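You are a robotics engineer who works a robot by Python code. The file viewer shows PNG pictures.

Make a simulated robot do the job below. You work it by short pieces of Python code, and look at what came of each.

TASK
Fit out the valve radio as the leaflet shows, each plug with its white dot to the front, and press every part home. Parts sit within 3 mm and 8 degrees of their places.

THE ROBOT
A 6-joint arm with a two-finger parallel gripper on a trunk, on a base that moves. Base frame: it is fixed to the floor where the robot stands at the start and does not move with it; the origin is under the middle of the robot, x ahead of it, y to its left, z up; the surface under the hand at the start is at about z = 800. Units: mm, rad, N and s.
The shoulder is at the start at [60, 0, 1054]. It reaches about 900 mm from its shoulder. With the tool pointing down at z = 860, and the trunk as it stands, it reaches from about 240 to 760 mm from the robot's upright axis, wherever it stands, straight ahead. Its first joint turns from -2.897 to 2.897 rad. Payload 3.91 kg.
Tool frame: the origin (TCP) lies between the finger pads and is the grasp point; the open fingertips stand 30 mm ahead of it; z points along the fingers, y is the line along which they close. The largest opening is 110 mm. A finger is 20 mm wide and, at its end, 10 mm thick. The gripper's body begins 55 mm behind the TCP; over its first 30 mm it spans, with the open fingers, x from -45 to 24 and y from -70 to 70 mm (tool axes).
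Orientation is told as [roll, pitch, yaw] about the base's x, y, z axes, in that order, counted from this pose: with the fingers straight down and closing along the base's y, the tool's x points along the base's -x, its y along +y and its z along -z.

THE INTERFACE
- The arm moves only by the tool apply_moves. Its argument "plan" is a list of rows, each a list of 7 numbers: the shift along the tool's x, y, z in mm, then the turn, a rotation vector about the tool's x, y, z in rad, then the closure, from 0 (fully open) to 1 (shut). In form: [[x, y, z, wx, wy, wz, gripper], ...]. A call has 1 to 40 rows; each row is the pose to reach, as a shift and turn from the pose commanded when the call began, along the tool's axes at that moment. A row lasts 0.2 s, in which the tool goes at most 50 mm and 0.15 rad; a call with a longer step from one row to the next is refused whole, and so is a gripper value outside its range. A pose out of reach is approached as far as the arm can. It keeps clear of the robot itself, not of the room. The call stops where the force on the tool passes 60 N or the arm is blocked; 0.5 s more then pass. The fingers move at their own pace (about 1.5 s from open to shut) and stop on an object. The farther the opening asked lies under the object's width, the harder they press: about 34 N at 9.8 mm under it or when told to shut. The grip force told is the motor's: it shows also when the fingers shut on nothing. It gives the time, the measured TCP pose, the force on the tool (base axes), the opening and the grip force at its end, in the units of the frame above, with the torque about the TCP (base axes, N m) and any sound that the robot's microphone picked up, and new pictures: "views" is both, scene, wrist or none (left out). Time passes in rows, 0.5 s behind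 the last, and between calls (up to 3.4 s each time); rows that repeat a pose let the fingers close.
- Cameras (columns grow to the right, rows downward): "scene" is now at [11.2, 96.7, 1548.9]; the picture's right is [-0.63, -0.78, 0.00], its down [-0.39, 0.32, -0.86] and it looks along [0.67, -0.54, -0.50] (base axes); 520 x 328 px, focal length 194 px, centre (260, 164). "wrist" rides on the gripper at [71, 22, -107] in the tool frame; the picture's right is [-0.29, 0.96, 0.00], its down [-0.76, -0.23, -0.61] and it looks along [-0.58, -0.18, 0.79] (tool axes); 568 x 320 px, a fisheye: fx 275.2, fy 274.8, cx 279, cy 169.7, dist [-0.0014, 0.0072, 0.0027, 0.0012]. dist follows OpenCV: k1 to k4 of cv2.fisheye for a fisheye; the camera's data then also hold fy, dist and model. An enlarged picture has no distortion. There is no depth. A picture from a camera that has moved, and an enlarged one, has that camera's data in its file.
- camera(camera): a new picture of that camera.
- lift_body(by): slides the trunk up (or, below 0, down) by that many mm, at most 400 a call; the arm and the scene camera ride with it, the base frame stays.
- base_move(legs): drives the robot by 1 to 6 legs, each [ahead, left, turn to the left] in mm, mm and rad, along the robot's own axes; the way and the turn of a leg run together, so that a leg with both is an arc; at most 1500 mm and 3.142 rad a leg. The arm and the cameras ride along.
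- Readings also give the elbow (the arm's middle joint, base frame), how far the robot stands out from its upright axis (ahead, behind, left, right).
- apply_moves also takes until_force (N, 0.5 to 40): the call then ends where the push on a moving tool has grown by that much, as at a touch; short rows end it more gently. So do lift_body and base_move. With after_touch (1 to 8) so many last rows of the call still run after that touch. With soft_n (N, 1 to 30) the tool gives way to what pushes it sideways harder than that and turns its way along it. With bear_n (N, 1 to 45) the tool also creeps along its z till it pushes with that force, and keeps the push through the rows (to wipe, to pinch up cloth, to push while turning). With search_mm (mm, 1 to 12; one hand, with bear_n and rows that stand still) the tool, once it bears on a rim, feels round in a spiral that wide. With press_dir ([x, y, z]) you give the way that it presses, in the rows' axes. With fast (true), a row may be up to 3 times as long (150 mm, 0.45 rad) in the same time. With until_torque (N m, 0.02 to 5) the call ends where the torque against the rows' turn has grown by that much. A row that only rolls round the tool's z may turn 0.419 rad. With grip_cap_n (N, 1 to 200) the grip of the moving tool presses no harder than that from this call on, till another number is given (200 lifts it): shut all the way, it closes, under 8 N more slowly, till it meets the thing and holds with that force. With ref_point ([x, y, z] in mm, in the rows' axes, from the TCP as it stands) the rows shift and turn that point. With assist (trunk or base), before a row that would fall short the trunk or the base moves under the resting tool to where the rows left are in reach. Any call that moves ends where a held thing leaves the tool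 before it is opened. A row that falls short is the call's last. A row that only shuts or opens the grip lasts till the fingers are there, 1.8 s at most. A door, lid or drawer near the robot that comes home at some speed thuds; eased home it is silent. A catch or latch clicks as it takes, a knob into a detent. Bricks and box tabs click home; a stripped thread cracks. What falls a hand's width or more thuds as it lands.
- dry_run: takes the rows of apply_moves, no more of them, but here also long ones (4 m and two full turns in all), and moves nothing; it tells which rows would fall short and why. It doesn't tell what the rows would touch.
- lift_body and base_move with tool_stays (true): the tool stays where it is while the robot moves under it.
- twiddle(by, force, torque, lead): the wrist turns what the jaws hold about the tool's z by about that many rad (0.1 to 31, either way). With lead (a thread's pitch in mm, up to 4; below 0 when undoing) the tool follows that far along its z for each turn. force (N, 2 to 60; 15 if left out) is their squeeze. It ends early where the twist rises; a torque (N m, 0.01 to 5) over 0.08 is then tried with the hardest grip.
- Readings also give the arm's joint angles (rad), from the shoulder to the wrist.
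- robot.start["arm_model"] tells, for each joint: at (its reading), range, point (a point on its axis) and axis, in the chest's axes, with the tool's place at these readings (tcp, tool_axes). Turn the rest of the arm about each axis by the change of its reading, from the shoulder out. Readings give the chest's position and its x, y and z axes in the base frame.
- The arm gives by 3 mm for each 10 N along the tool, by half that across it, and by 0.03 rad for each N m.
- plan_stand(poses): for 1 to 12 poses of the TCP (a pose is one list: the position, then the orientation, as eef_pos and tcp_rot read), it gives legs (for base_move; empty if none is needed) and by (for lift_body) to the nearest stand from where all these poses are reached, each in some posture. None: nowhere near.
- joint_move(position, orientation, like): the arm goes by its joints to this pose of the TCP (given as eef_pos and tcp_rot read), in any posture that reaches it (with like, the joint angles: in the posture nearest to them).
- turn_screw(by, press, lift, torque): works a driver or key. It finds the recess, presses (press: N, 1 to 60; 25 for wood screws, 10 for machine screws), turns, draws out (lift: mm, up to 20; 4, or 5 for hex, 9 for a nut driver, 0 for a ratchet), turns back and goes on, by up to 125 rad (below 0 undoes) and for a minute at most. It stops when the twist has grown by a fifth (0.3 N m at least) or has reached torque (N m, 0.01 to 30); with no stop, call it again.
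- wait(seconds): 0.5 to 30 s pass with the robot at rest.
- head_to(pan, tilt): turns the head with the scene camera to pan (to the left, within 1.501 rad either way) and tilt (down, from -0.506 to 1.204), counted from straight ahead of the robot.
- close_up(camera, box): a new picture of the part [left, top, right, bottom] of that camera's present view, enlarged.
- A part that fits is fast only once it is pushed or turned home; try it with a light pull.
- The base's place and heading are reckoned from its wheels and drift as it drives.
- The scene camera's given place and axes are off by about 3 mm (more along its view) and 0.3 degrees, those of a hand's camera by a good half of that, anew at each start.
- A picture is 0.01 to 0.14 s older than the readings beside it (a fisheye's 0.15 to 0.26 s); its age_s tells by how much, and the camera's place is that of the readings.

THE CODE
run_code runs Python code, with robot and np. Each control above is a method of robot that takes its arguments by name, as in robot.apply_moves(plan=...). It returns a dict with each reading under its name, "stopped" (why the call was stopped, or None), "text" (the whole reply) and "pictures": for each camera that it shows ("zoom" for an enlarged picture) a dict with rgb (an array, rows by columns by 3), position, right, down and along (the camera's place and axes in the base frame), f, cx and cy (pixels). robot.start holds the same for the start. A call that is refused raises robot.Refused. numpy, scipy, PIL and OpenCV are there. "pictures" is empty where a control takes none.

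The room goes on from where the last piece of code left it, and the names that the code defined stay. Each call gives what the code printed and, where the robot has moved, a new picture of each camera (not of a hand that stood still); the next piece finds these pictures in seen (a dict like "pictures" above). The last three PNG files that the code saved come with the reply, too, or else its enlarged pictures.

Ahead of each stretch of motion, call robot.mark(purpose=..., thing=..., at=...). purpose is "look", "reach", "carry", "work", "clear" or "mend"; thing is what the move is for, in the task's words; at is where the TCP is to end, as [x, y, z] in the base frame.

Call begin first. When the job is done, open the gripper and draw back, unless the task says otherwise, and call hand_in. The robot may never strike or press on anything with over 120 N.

Request:
begin()

```text
The code runs in /workdir/runs/start0.
time_s: 0.0
eef_pos: [459.2, -76.0, 1077.9]
tcp_rot: [-0.001, 0.0, 0.0]
ft_force: [-0.6, 0.1, -0.1]
torque: [-0.03, -0.05, 0.0]
finger_gap: 110.0
gripper_force: 0.1
joint angles: [0.188, 0.339, 0.0, 1.518, 0.0, 1.283, -0.188]
elbow: [150.5, -16.4, 1405.4]
trunk travel left (down, up): [-494.0, 96.0]
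robot x, y, heading: [2.5, 1.7, -0.001]
stands out: [505.0, 296.0, 296.0, 296.0]
chest position: [0.5, 0.3, 1053.8]
chest axes: [[1.0, 0.0, -0.0005], [0.0, 1.0, -0.0003], [0.0005, 0.0003, 1.0]]
head pan, tilt: [-0.677, 0.529]
at 0 s; pictures: scene, wrist
```

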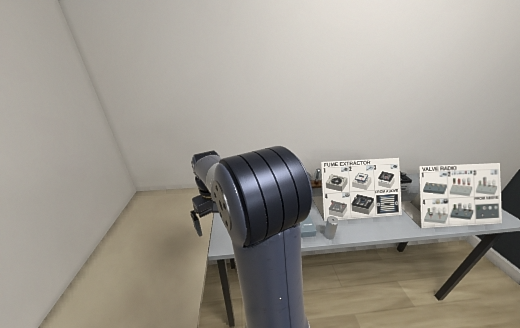

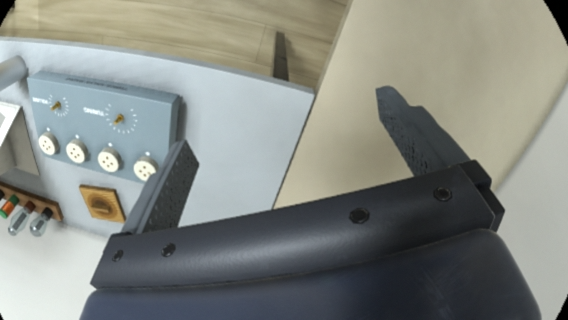

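```python
print(robot.start.keys())
print(robot.start['arm_model'])
from PIL import Image
r=robot.close_up(camera='scene', box=[412,158,508,232])
p=r['pictures']['zoom']; print(p['rgb'].shape,{k:v for k,v in p.items() if k!='rgb'})
Image.fromarray(p['rgb']).save('a.png')
r=robot.close_up(camera='wrist', box=[0,50,200,250])
p=r['pictures']['zoom']; print(p['rgb'].shape,{k:v for k,v in p.items() if k!='rgb'})
Image.fromarray(p['rgb']).save('b.png')
r=robot.close_up(camera='scene', box=[290,150,410,250])
p=r['pictures']['zoom']
Image.fromarray(p['rgb']).save('c.png')
```

```text
dict_keys(['stopped', 'text', 'time_s', 'eef_pos', 'tcp_rot', 'ft_force', 'torque', 'finger_gap', 'gripper_force', 'joint angles', 'elbow', 'trunk travel left (down, up)', 'robot x, y, heading', 'stands out', 'chest position', 'chest axes', 'head pan, tilt', 'pictures', 'arm_model'])
{'at': [0.18832, 0.33947, 0.0, 1.51896, 0.0, 1.28317, -0.18832], 'range': [[-2.86234, 2.86234], [-1.46608, 2.05949], [0.0, 0.0], [0.03491, 2.6529], [-2.86234, 2.86234], [-2.00713, 2.00713], [-3.00197, 3.00197]], 'point': [[59.5, -0.2, -165.4], [59.5, -0.3, 0.2], [95.1, -7.1, 103.2], [150.5, -17.8, 353.5], [243.5, -35.5, 294.2], [458.7, -76.5, 229.5], [458.8, -76.5, 159.5]], 'axis': [[0.0005, 0.0003, -1.0], [0.1873, 0.9823, 0.0004], [0.0, 0.0, 0.0], [0.1873, 0.9823, 0.0004], [0.9421, -0.1795, -0.2832], [0.1873, 0.9823, 0.0004], [0.0006, 0.0003, -1.0]], 'slides': [False, False, False, False, False, False, False], 'tcp': [458.8, -76.5, 24.5], 'tool_axes': [[-1.0, 0.0, -0.0006], [0.0, 1.0, 0.0003], [0.0006, 0.0003, -1.0]]}
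(328, 520, 3) {'position': array([  11.2,   96.7, 1548.9]), 'right': array([-6.261e-01, -7.797e-01,  5.000e-04]), 'down': array([-0.3934,  0.3153, -0.8636]), 'along': array([ 0.6732, -0.5409, -0.5041]), 'f': 857.7, 'cx': -626.5, 'cy': 26.6, 'age_s': 0.113}
(568, 568, 3) {'position': array([ 388.1,  -54.9, 1185. ]), 'right': array([ 2.905e-01,  9.569e-01, -6.000e-04]), 'down': array([ 0.76  , -0.2303,  0.6077]), 'along': array([ 0.5814, -0.1769, -0.7941]), 'f': 391.0, 'cx': 683.4, 'cy': 337.8, 'age_s': 0.154}
at 0 s; pictures: a.png, b.png, c.png
```

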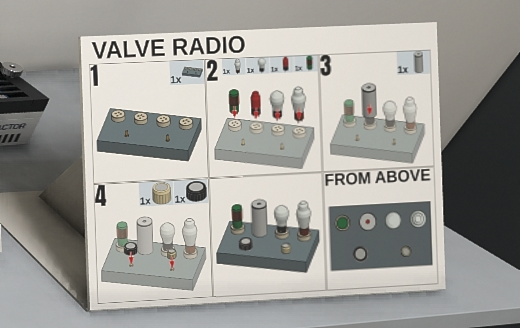

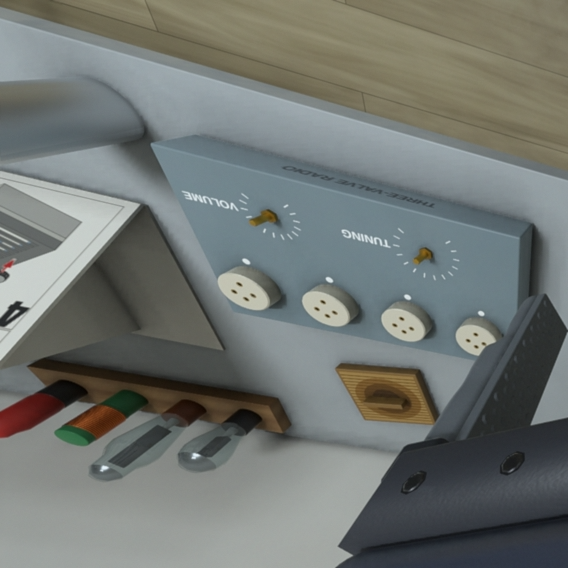

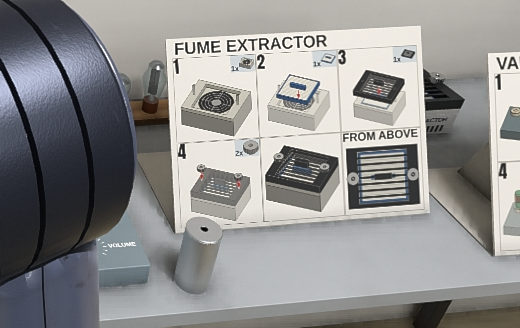

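```python
def zoom(cam,box,name=None,scale=1):
    r=robot.close_up(camera=cam, box=box); p=r['pictures']['zoom']
    if name:
        im=Image.fromarray(p['rgb'])
        if scale!=1: im=im.resize((int(im.width*scale),int(im.height*scale)),Image.LANCZOS)
        im.save(name)
    return p
zoom('scene',[445,167,477,198],'a.png',2)
zoom('scene',[472,165,504,196],'b.png',2)
zoom('scene',[417,196,452,228],'c.png',2)
```

```text
at 0 s; pictures: a.png, b.png, c.png
```

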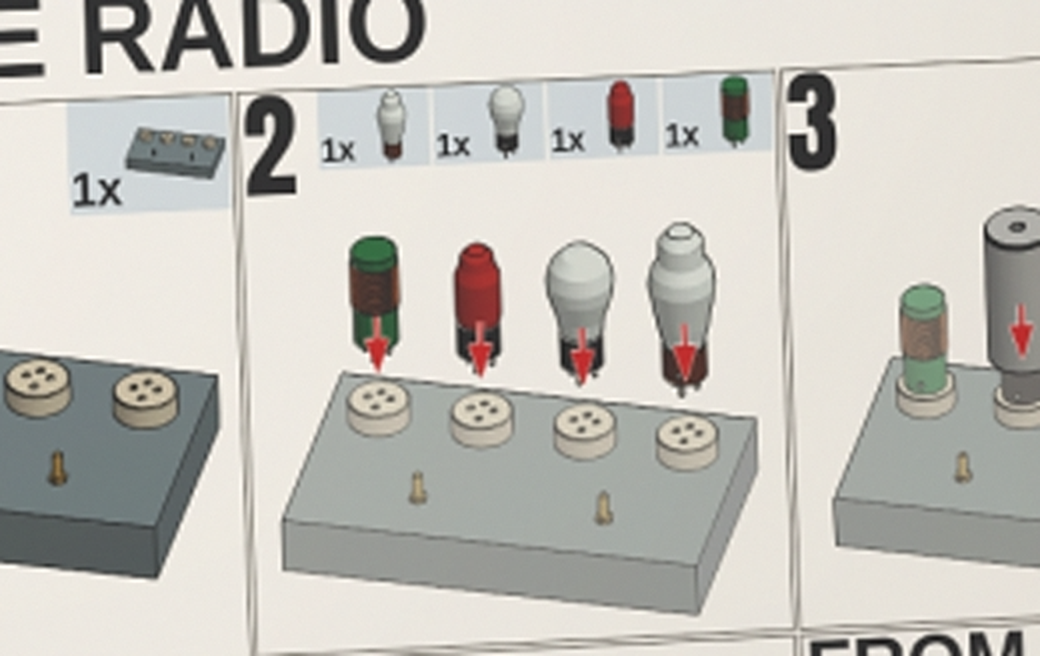

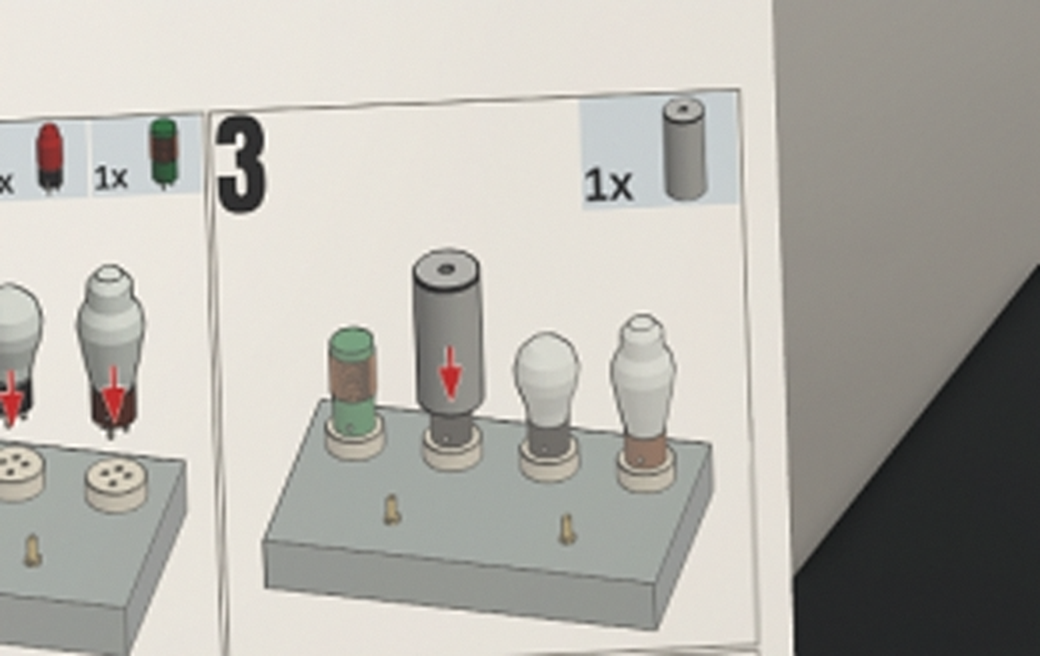

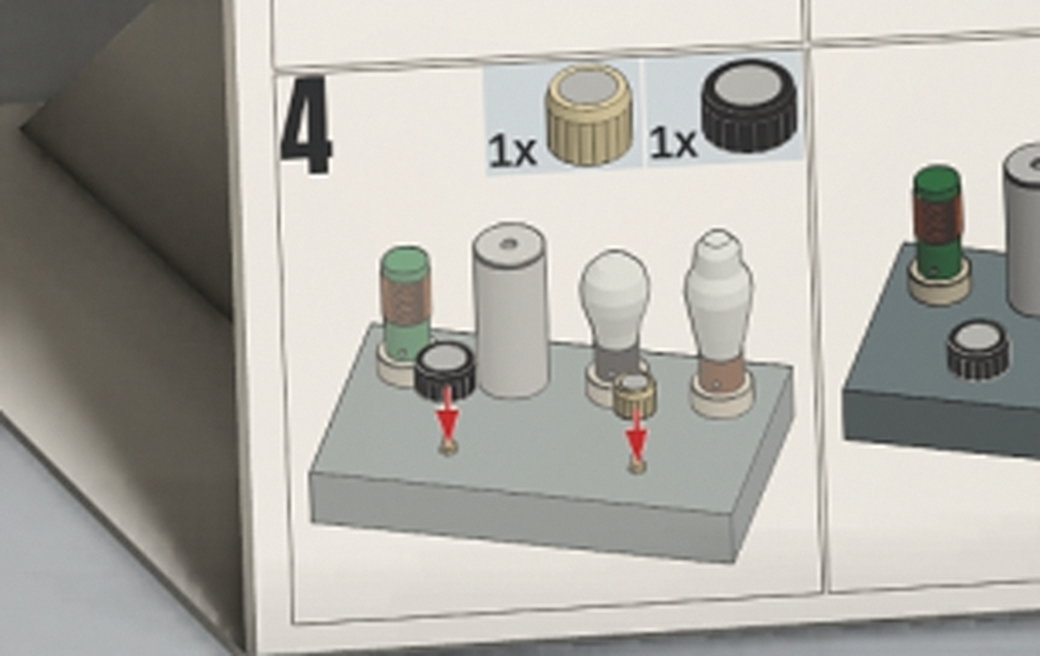

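```python
zoom('scene',[445,196,477,227],'a.png',2)
zoom('scene',[472,194,504,225],'b.png',2)
zoom('scene',[417,167,452,198],'c.png',2)
```

```text
at 0 s; pictures: a.png, b.png, c.png
```

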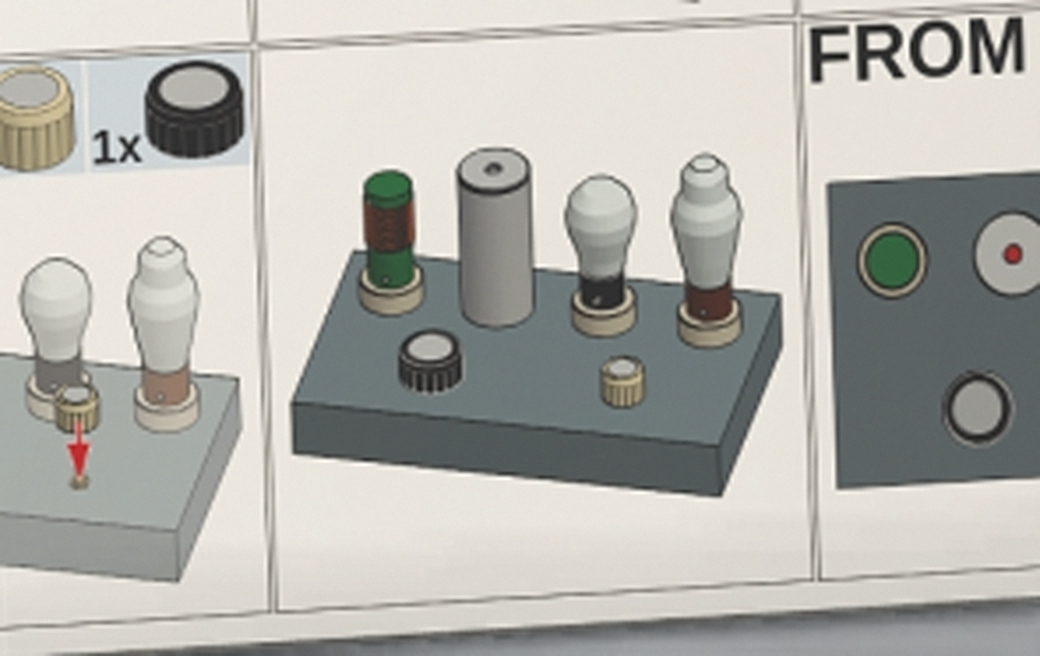

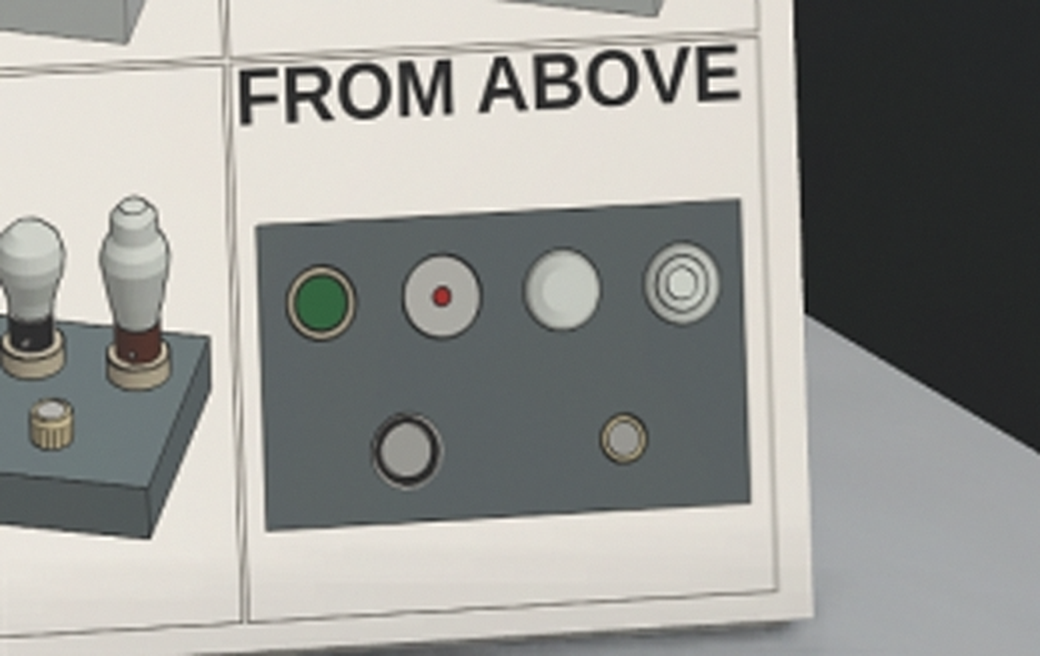

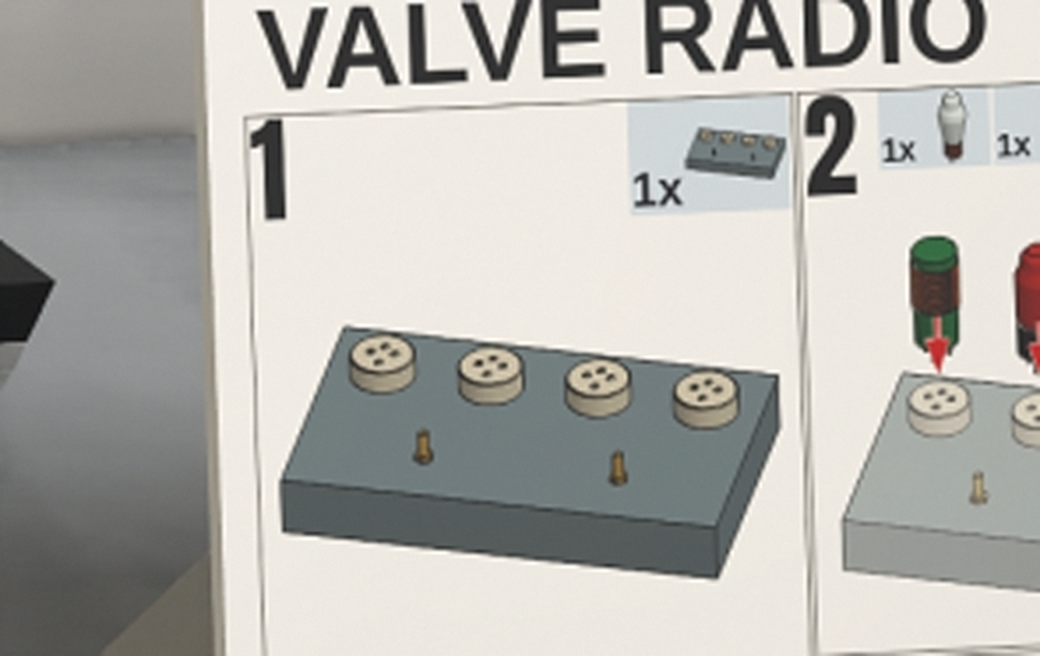

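```python
zoom('wrist',[0,170,80,250],'a.png',1.5)
zoom('wrist',[65,170,145,250],'b.png',1.5)
zoom('wrist',[20,80,170,190],'c.png',2)
```

```text
at 0 s; pictures: a.png, b.png, c.png
```

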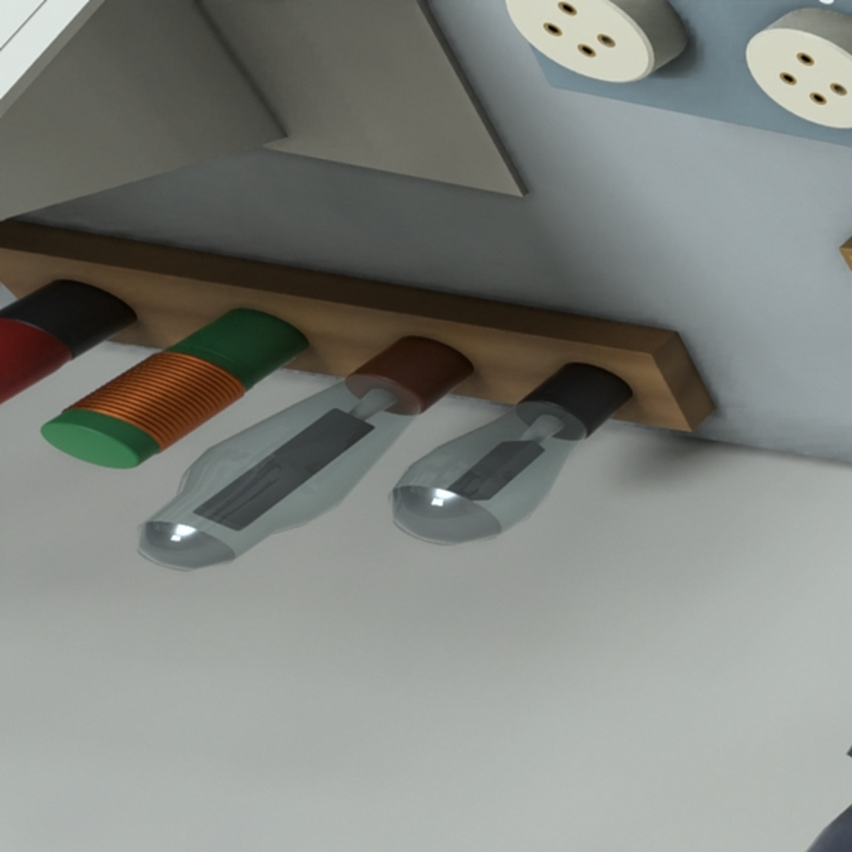

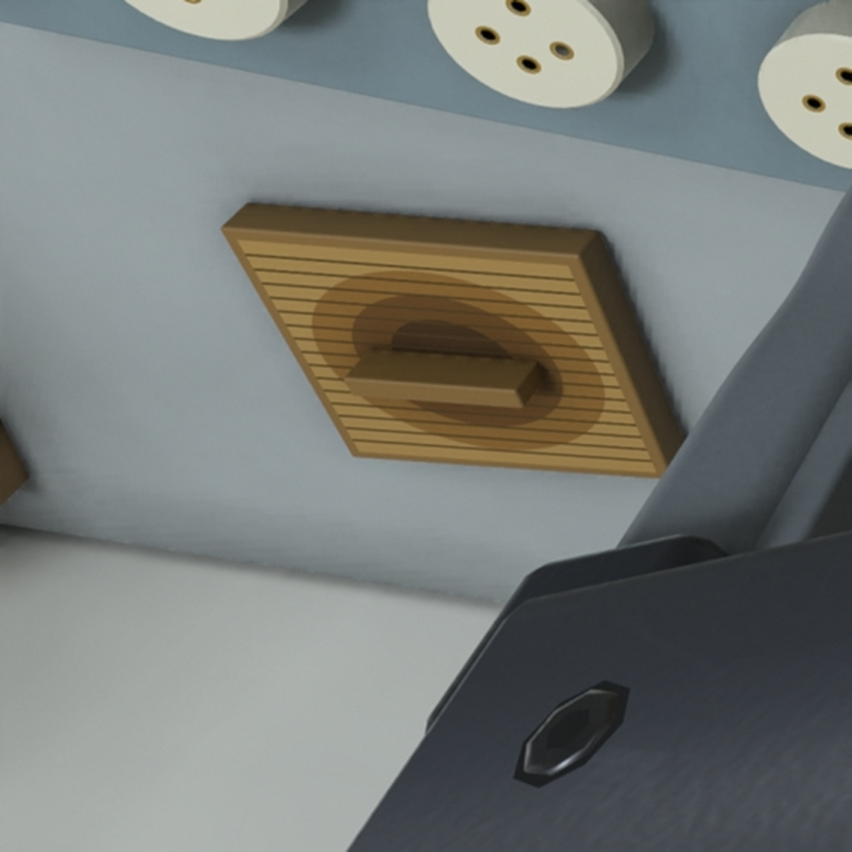

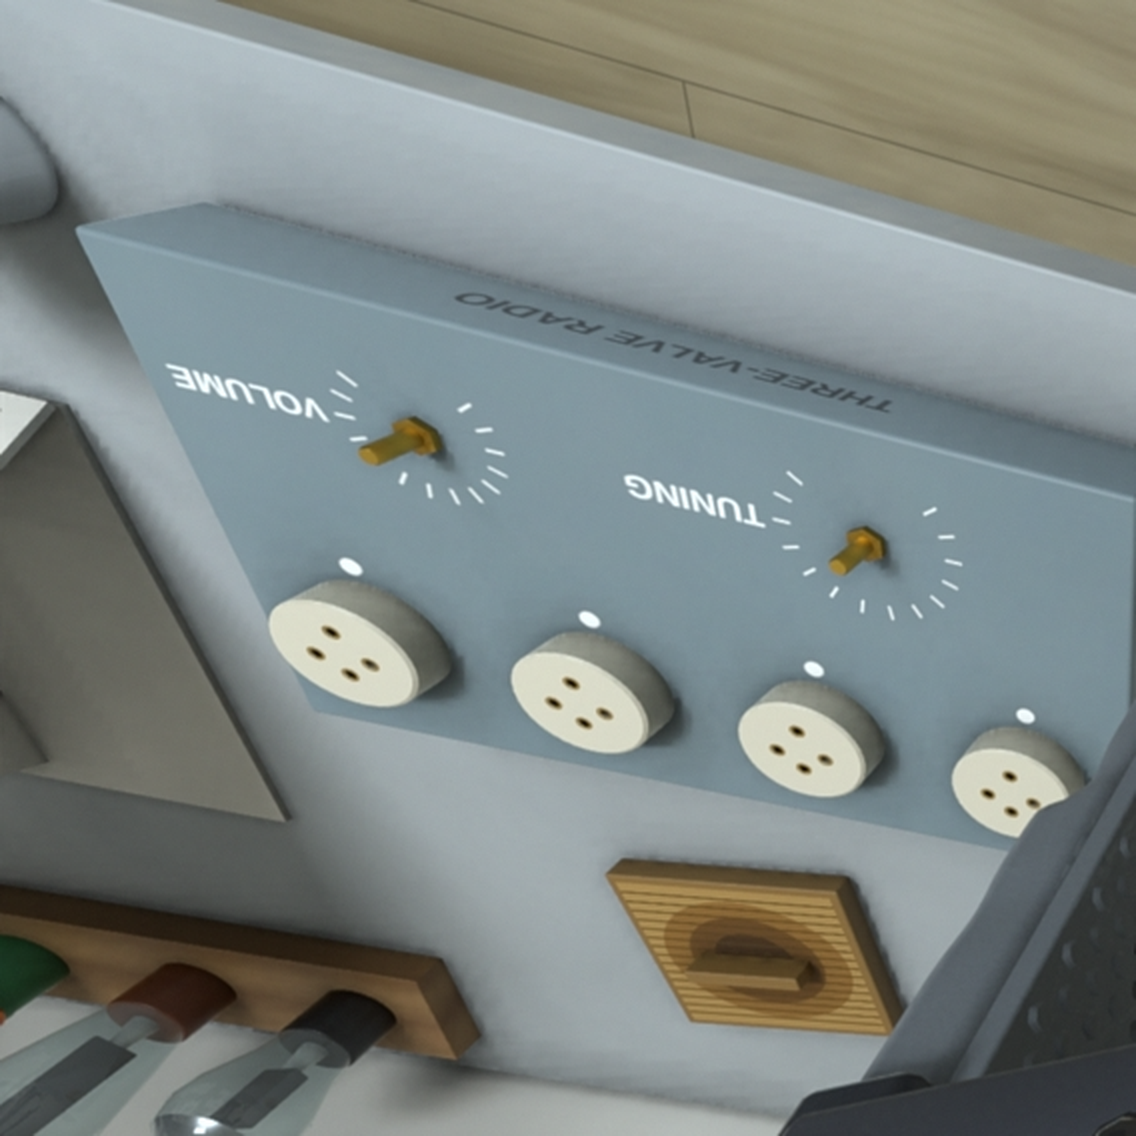

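```python
import cv2
from scipy.spatial.transform import Rotation as Rot
def ray(p,u,v):
    if p.get('model') or 'dist' in p:
        K=np.array([[p['f'],0,p['cx']],[0,p.get('fy',p['f']),p['cy']],[0,0,1]])
        xy=cv2.fisheye.undistortPoints(np.array([[[u,v]]],float),K,np.array(p['dist'],float))[0,0]
        x,y=xy
    else:
        x=(u-p['cx'])/p['f']; y=(v-p['cy'])/p['f']
    d=x*np.array(p['right'])+y*np.array(p['down'])+np.array(p['along'])
    return np.array(p['position'],float), d/np.linalg.norm(d)
def onz(p,u,v,z):
    o,d=ray(p,u,v); return o+d*(z-o[2])/d[2]
def proj(p,X):
    X=np.atleast_2d(X)-np.array(p['position'])
    c=np.stack([X@np.array(p['right']),X@np.array(p['down']),X@np.array(p['along'])],1)
    if 'dist' in p:
        r=np.hypot(c[:,0],c[:,1]); th=np.arctan2(r,c[:,2]); k=p['dist']
        td=th*(1+k[0]*th**2+k[1]*th**4+k[2]*th**6+k[3]*th**8)
        return np.stack([p['cx']+p['f']*td*c[:,0]/r,p['cy']+p.get('fy',p['f'])*td*c[:,1]/r],1)
    return np.stack([p['cx']+p['f']*c[:,0]/c[:,2],p['cy']+p['f']*c[:,1]/c[:,2]],1)
def tri(obs):
    A=np.zeros((3,3));b=np.zeros(3);R=[]
    for p,u,v in obs:
        o,d=ray(p,u,v); M=np.eye(3)-np.outer(d,d);A+=M;b+=M@o;R.append((o,M))
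    X=np.linalg.solve(A,b)
    return X,[round(float(np.linalg.norm(M@(X-o))),2) for o,M in R]
np.set_printoptions(precision=2,suppress=True,linewidth=150)
W0=robot.start['pictures']['wrist'];S0=robot.start['pictures']['scene']
print({k:v for k,v in W0.items() if k!='rgb'})
Wc=zoom('wrist',[20,80,170,190]); print({k:v for k,v in Wc.items() if k!='rgb'})
Wa=zoom('wrist',[0,170,80,250])
Sc=zoom('scene',[290,150,410,250])
print('front right top corner',tri([(Wc,78/2,231/2),(Sc,149,265)]))
print('front right bottom corner',tri([(Wc,205/2,203/2),(Sc,148,283)]))
for n,uv in dict(s4=(343,650),s3=(578,700),s2=(802,747),s1=(1010,792)).items(): print(n,onz(Wc,uv[0]/2,uv[1]/2,842))
for n,uv in dict(vol=(418,437),tun=(865,545),fl=(1134,497),br=(315,710)).items(): print(n,onz(Wc,uv[0]/2,uv[1]/2,830))
for n,uv in dict(round=(595,388),tall=(435,360),green=(265,335),red=(90,305)).items(): print(n,onz(Wa,uv[0]/1.5,uv[1]/1.5,815))
print('can',onz(Sc,192,284,800))
print('leaflet',onz(Sc,176,234,800),onz(Sc,429,213,800))
zoom('scene',[290,160,340,200],'a.png',2)
zoom('scene',[385,155,435,195],'b.png',2)
zoom('scene',[190,190,270,270],'c.png',2)
```

```text
{'position': array([ 388.1,  -54.9, 1185. ]), 'right': array([ 0.29,  0.96, -0.  ]), 'down': array([ 0.76, -0.23,  0.61]), 'along': array([ 0.58, -0.18, -0.79]), 'f': 275.2, 'cx': 279.0, 'cy': 169.7, 'fy': 274.8, 'dist': array([-0.  ,  0.01,  0.  ,  0.  ]), 'model': 'fisheye', 'age_s': 0.154}
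{'position': array([ 388.1,  -54.9, 1185. ]), 'right': array([ 0.29,  0.96, -0.  ]), 'down': array([ 0.76, -0.23,  0.61]), 'along': array([ 0.58, -0.18, -0.79]), 'f': 561.5, 'cx': 803.1, 'cy': 393.1, 'age_s': 0.154}
front right top corner (array([ 327.51, -488.63,  836.74]), [0.68, 0.68])
front right bottom corner (array([ 326.3 , -494.39,  795.32]), [0.14, 0.14])
s4 [ 452.36 -539.59  842.  ]
s3 [ 493.05 -477.57  842.  ]
s2 [ 534.09 -414.41  842.  ]
s1 [ 575.12 -352.55  842.  ]
vol [ 401.73 -458.8   830.  ]
tun [ 475.07 -346.44  830.  ]
fl [ 486.54 -249.13  830.  ]
br [ 471.39 -591.45  830.  ]
round [ 616.82 -766.32  815.  ]
tall [ 578.81 -821.78  815.  ]
green [ 542.52 -881.64  815.  ]
red [ 504.71 -937.54  815.  ]
can [ 283.93 -538.07  800.  ]
leaflet [ 354.45 -600.    800.  ] [ 125.64 -956.47  800.  ]
at 0 s; pictures: a.png, b.png, c.png
```

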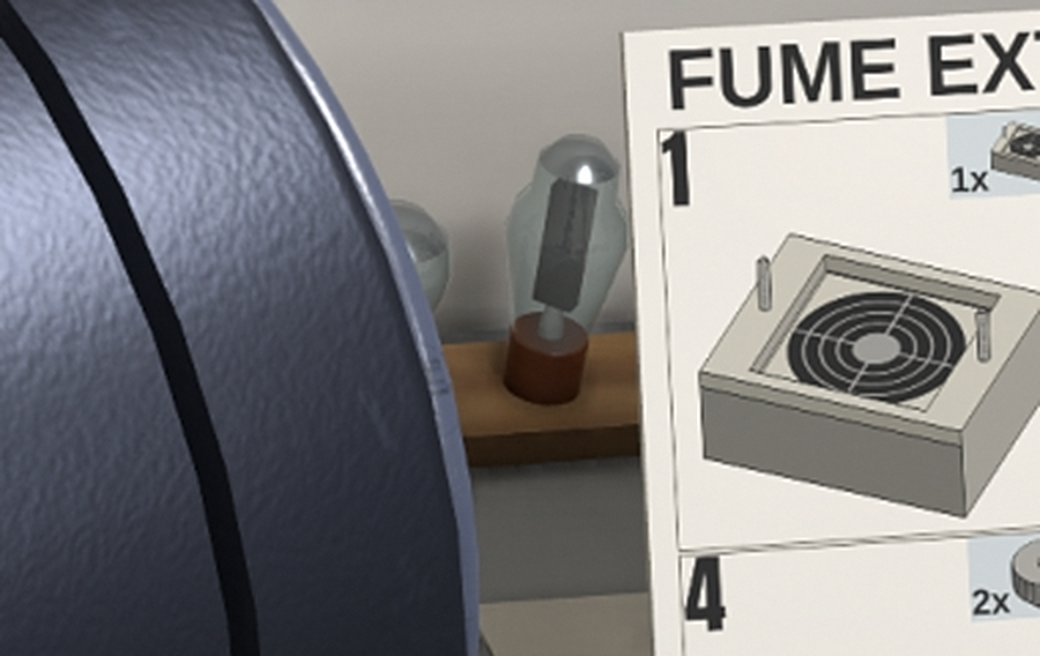

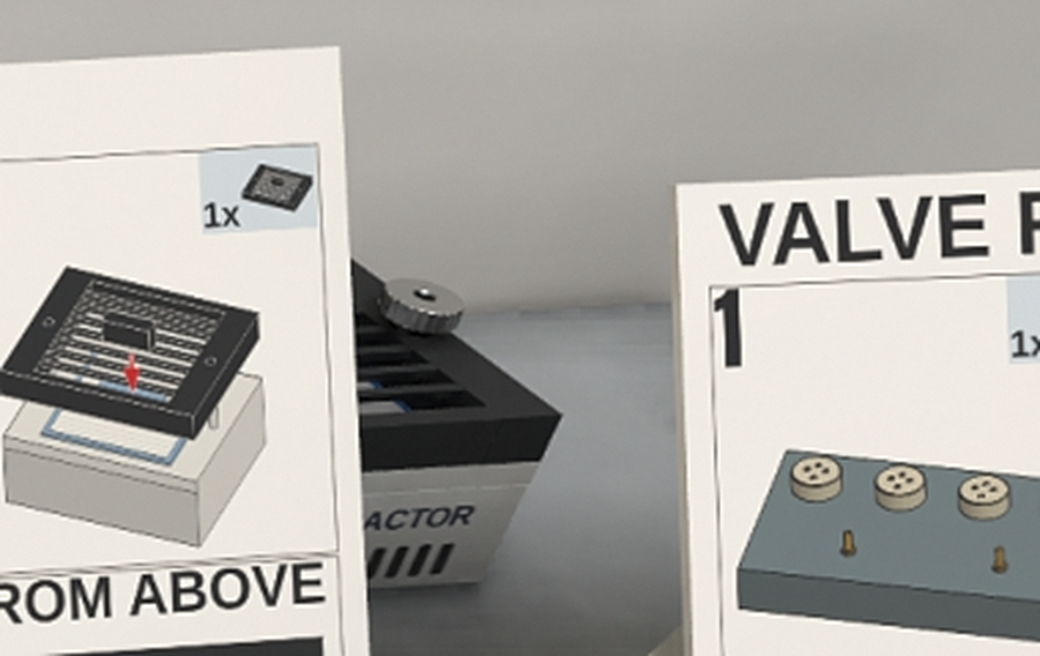

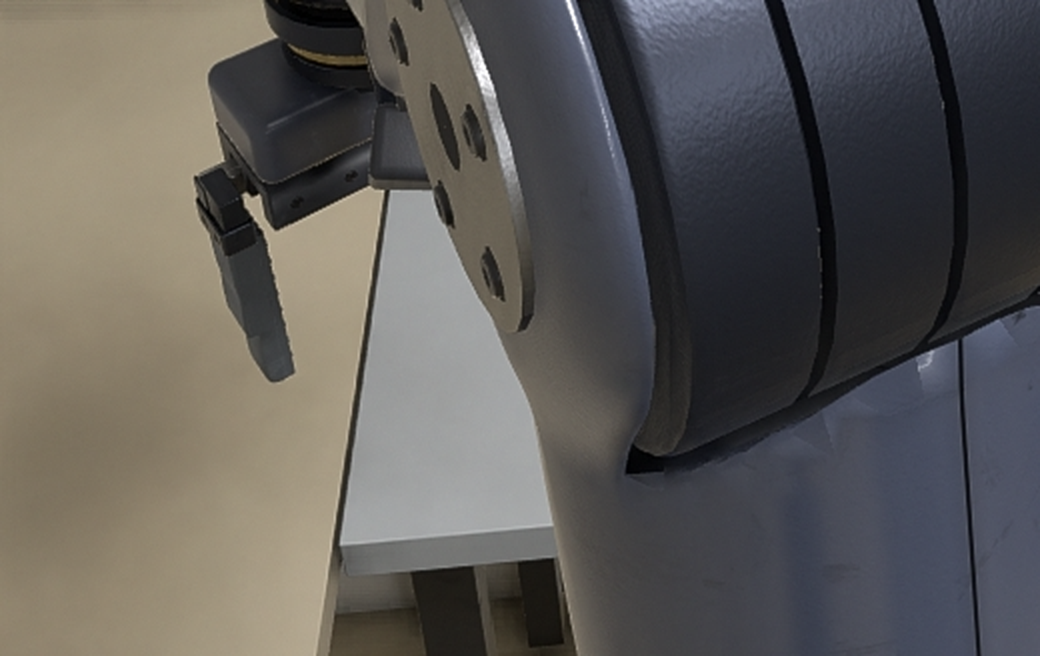

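```python
A=zoom('scene',[190,130,520,328],'a.png',2)
B=zoom('wrist',[0,0,330,260],'b.png',2)
C=zoom('scene',[440,130,520,260],'c.png',2)
TH=-0.58
def setT(th):
    global U,V,RT,TH
    TH=th;U=np.array([np.cos(th),np.sin(th),0]);V=np.array([-np.sin(th),np.cos(th),0]);RT=np.stack([U,V,[0,0,1]],1)
setT(TH)
def T(X): return np.array(X)@RT
def Bs(x): return np.array(x,float)@RT.T
for n,uv in dict(bl=(176,234),br=(429,213)).items(): print(n,T(onz(Sc,*uv,800)))
for n,uv in dict(tl=(164,40),tr=(420,26)).items():
    for z in (1000,1040,1080): print(n,T(onz(Sc,*uv,z)))
print('edge',T(onz(Sc,100,315,800)),T(onz(Sc,519,281,800)))
print('corner',T(onz(W0,314,91,800)),T(onz(W0,273,208,800)))
```

```text
bl [ 625.3  -307.63  800.  ]
br [ 629.26 -731.2   800.  ]
tl [ 879.41 -351.66 1000.  ]
tl [ 812.15 -319.69 1040.  ]
tl [ 744.88 -287.72 1080.  ]
tr [ 884.66 -832.88 1000.  ]
tr [ 817.01 -765.85 1040.  ]
tr [ 749.36 -698.81 1080.  ]
edge [ 495.34 -149.76  800.  ] [ 492.4 -763.   800. ]
corner [481.42 257.89 800.  ] [732.94 265.08 800.  ]
at 0 s; pictures: a.png, b.png, c.png
```

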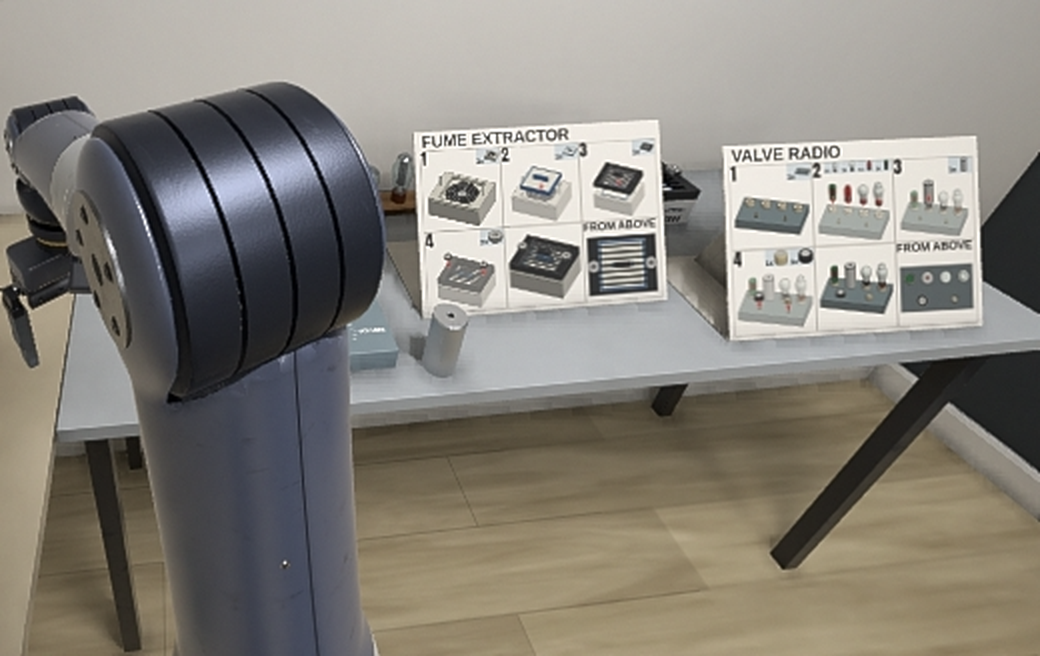

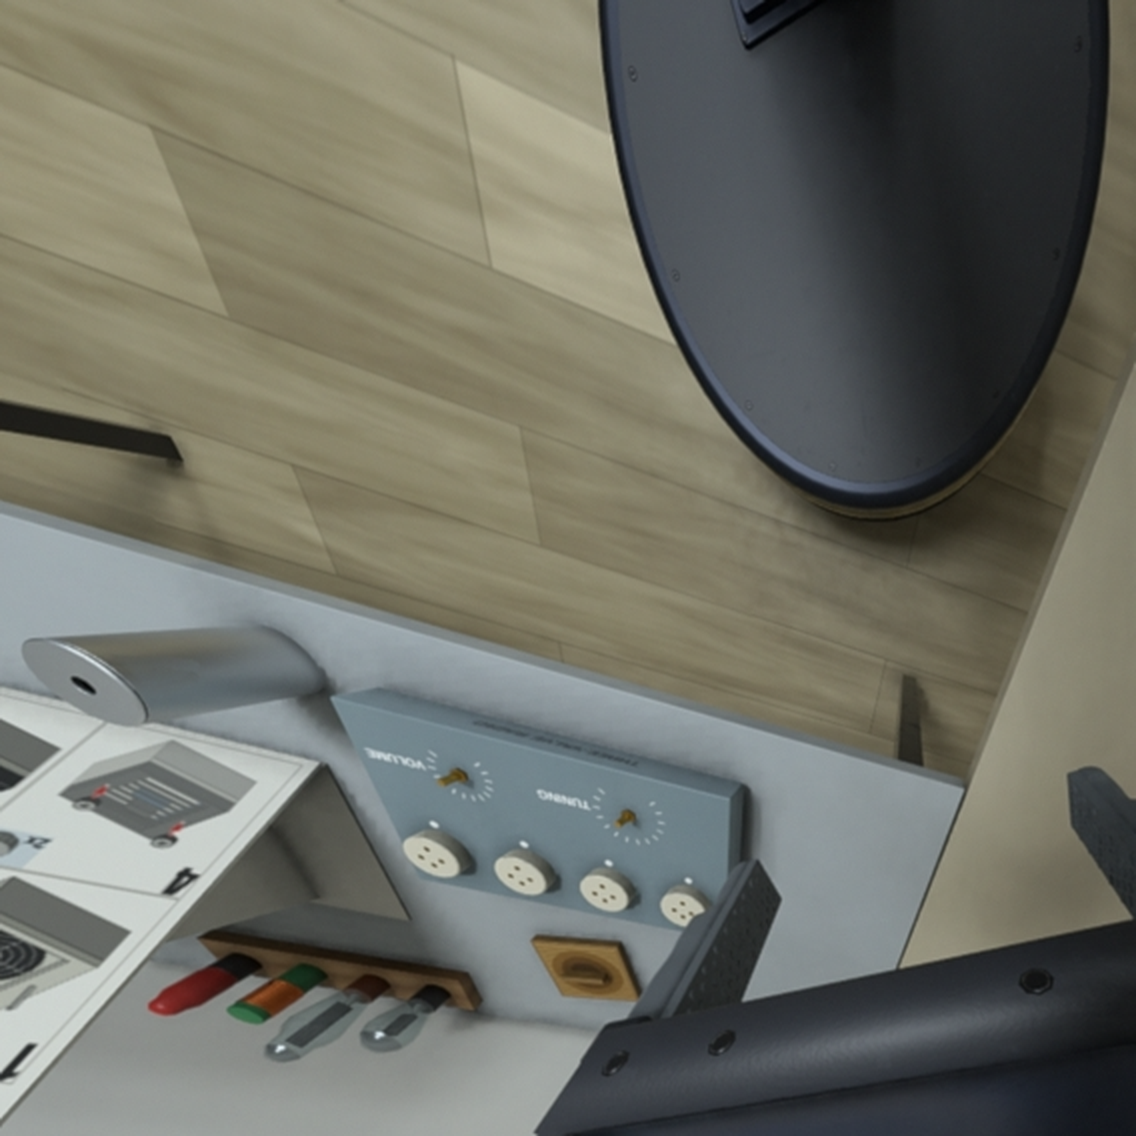

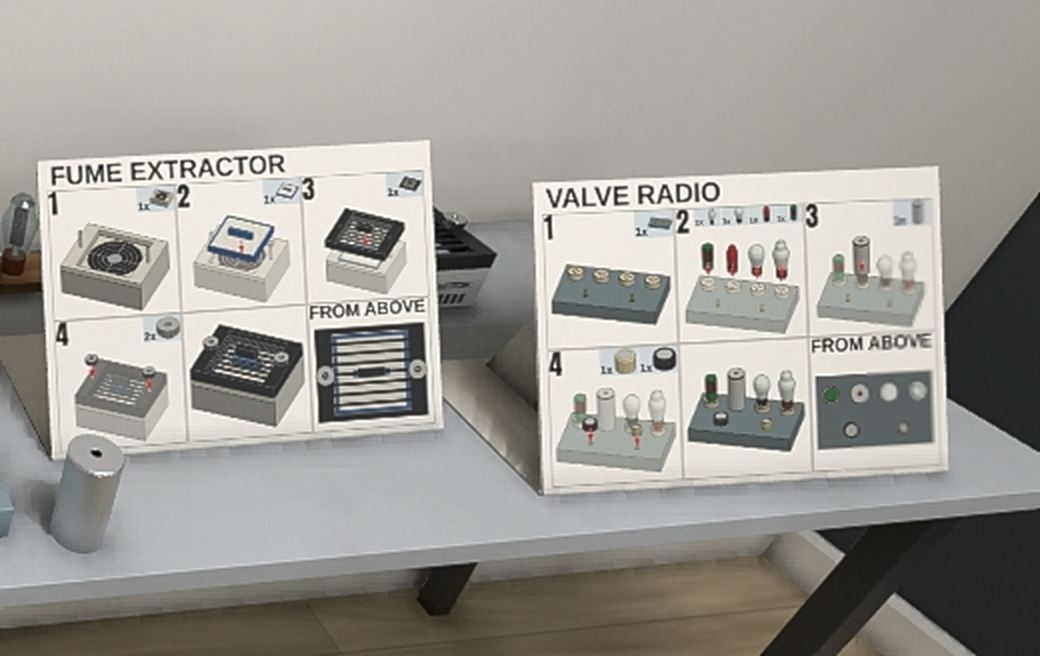

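```python
Wb=zoom('wrist',[65,170,145,250])
print('back edge',T(onz(Wb,0,525/1.5,797)),T(onz(Wb,500/1.5,603/1.5,797)),T(onz(Wa,850/1.5,460/1.5,797)))
print('leaflet foot',T(onz(Wa,525/1.5,195/1.5,800)),T(onz(Wa,287/1.5,137/1.5,800)))
print('rack corners',[T(onz(Wa,a/1.5,b/1.5,z)) for a,b,z in [(652,352,817),(693,430,817),(677,330,797),(716,408,797)]])
print('beige',T(onz(S0,137,192,800)),T(onz(S0,190,187,800)))
print('floor/wall',T(onz(C,780/2,555/2,0)))
print('col',[T(onz(B,747/2,45/2,z)) for z in (250,300,350)], [T(onz(B,870/2,505/2,z)) for z in (250,300,350)])
def P(u,v,z,yaw=0): return list(Bs([u,v,z]))+[0,0,TH+yaw]
print(robot.plan_stand(poses=[P(936,-507,890,1.57),P(936,-303,890,1.57),P(674,20,920,-1.57),P(674,-203,950,-1.57),P(532,-294,900),P(587,-163,860),P(587,-29,860)])['text'])
```

```text
back edge [ 995.12 -287.23  797.  ] [ 993.84 -126.82  797.  ] [ 992.74 -212.08  797.  ]
leaflet foot [ 820.3  -304.83  800.  ] [ 811.86 -389.98  800.  ]
rack corners [array([ 895.37, -264.68,  817.  ]), array([ 955.5 , -264.03,  817.  ]), array([ 903.13, -270.83,  797.  ]), array([ 964.27, -270.06,  797.  ])]
beige [965.64 748.76 800.  ] [986.39 435.32 800.  ]
floor/wall [  983.11 -2002.85     0.  ]
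col [array([ -42.11, -131.51,  250.  ]), array([ -20.89, -115.56,  300.  ]), array([  0.33, -99.61, 350.  ])] [array([275.7 ,  80.93, 250.  ]), array([279.93,  85.52, 300.  ]), array([284.15,  90.11, 350.  ])]
legs: [[150.0, -675.0, 0.0]]
by: -200.0
at 0 s; pictures: scene, wrist, 023_zoom.png
```

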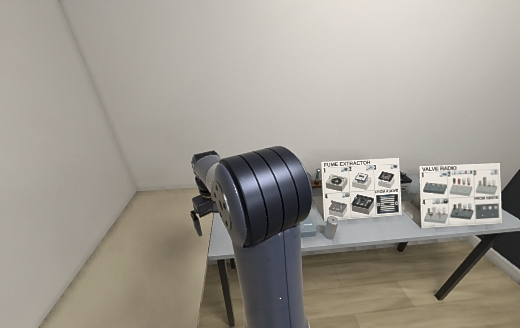

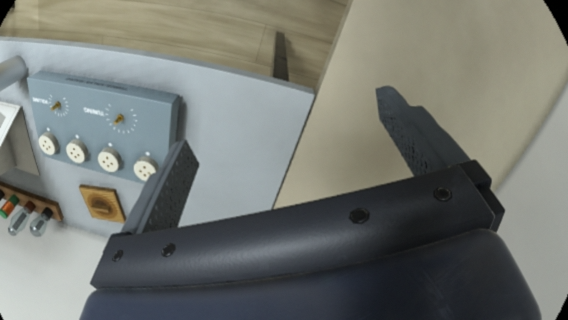

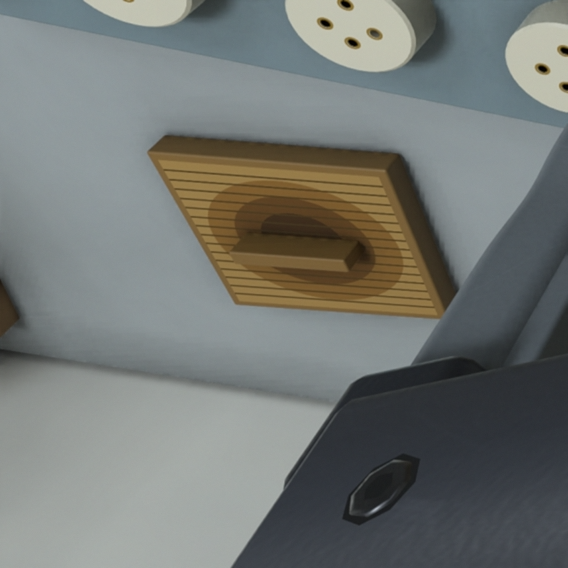

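```python
def leg(cur,goal):
    x,y,h=cur; X,Y,H=goal; th=H-h
    D=np.array([[np.cos(h),np.sin(h)],[-np.sin(h),np.cos(h)]])@np.array([X-x,Y-y])
    if abs(th)>1e-4:
        M=np.array([[np.sin(th),-(1-np.cos(th))],[1-np.cos(th),np.sin(th)]])/th; D=np.linalg.solve(M,D)
    return [float(D[0]),float(D[1]),float(th)]
g=Bs([295,-215,0])
robot.mark(purpose='reach',thing='plugs in the rack',at=[float(a) for a in Bs([752,-292,1168])])
r=robot.lift_body(by=90); print(r['text'])
L=leg(r['robot x, y, heading'],[g[0],g[1],TH]); print(L)
r=robot.base_move(legs=[L]); print(r['text'])
```

```text
time_s: 1.6
eef_pos: [460.4, -75.7, 1166.9]
tcp_rot: [-0.001, 0.002, 0.0]
ft_force: [-0.1, 0.2, 0.6]
torque: [-0.04, -0.02, 0.0]
finger_gap: 110.0
gripper_force: 0.0
joint angles: [0.188, 0.34, 0.0, 1.518, 0.0, 1.281, -0.188]
elbow: [155.8, -19.0, 1494.4]
trunk travel left (down, up): [-584.0, 6.0]
robot x, y, heading: [2.5, 1.7, -0.001]
stands out: [506.0, 296.0, 296.0, 296.0]
chest position: [1.3, 1.1, 1142.7]
chest axes: [[1.0, 0.0, -0.0005], [0.0, 1.0, -0.0003], [0.0005, 0.0003, 1.0]]
head pan, tilt: [-0.677, 0.529]
[222.5345030448973, -296.7401952056985, -0.579]
time_s: 4.2
eef_pos: [467.6, -661.1, 1167.5]
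tcp_rot: [0.0, 0.0, -0.586]
ft_force: [-0.5, -0.5, -0.8]
torque: [0.0, 0.02, 0.01]
finger_gap: 110.0
gripper_force: 0.0
joint angles: [0.188, 0.339, 0.0, 1.518, 0.0, 1.283, -0.188]
elbow: [242.5, -441.5, 1495.8]
trunk travel left (down, up): [-583.0, 7.0]
robot x, y, heading: [126.2, -345.1, -0.589]
stands out: [505.0, 296.0, 296.0, 296.0]
chest position: [127.7, -343.8, 1142.7]
chest axes: [[0.8336, -0.5523, -0.0005], [0.5523, 0.8336, -0.0003], [0.0006, -0.0001, 1.0]]
head pan, tilt: [-0.677, 0.529]
at 4 s; pictures: scene, wrist
```

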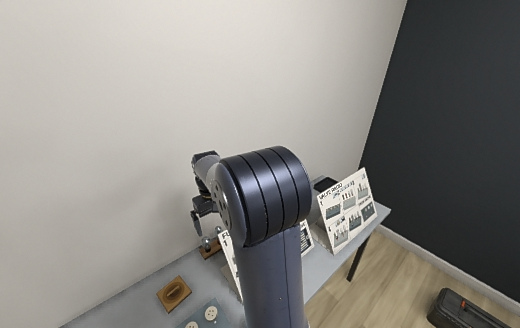

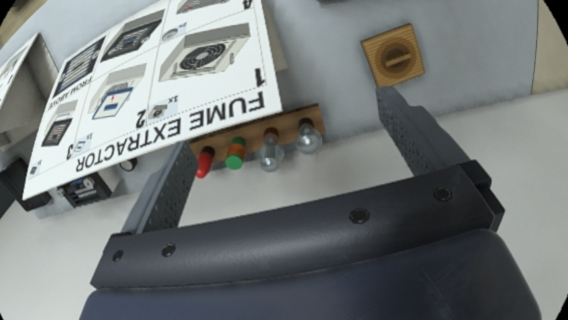

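```python
S1=seen['scene'];W1=seen['wrist']
robot.mark(purpose='look',thing='valve radio and its parts',at=r['eef_pos'])
r=robot.head_to(pan=-0.15,tilt=0.98); S2=r['pictures']['scene']; print({k:v for k,v in S2.items() if k!='rgb'})
W1a=zoom('wrist',[190,80,330,200],'a.png',2)
W1b=zoom('wrist',[0,110,160,230],'b.png',2)
```

```text
{'position': array([ 214.7, -231.4, 1601.7]), 'right': array([-0.67, -0.74,  0.  ]), 'down': array([-0.62,  0.56, -0.56]), 'along': array([ 0.41, -0.37, -0.83]), 'f': 193.5, 'cx': 260.0, 'cy': 164.0, 'age_s': 0.114}
at 6 s; pictures: scene, wrist, a.png, b.png
```

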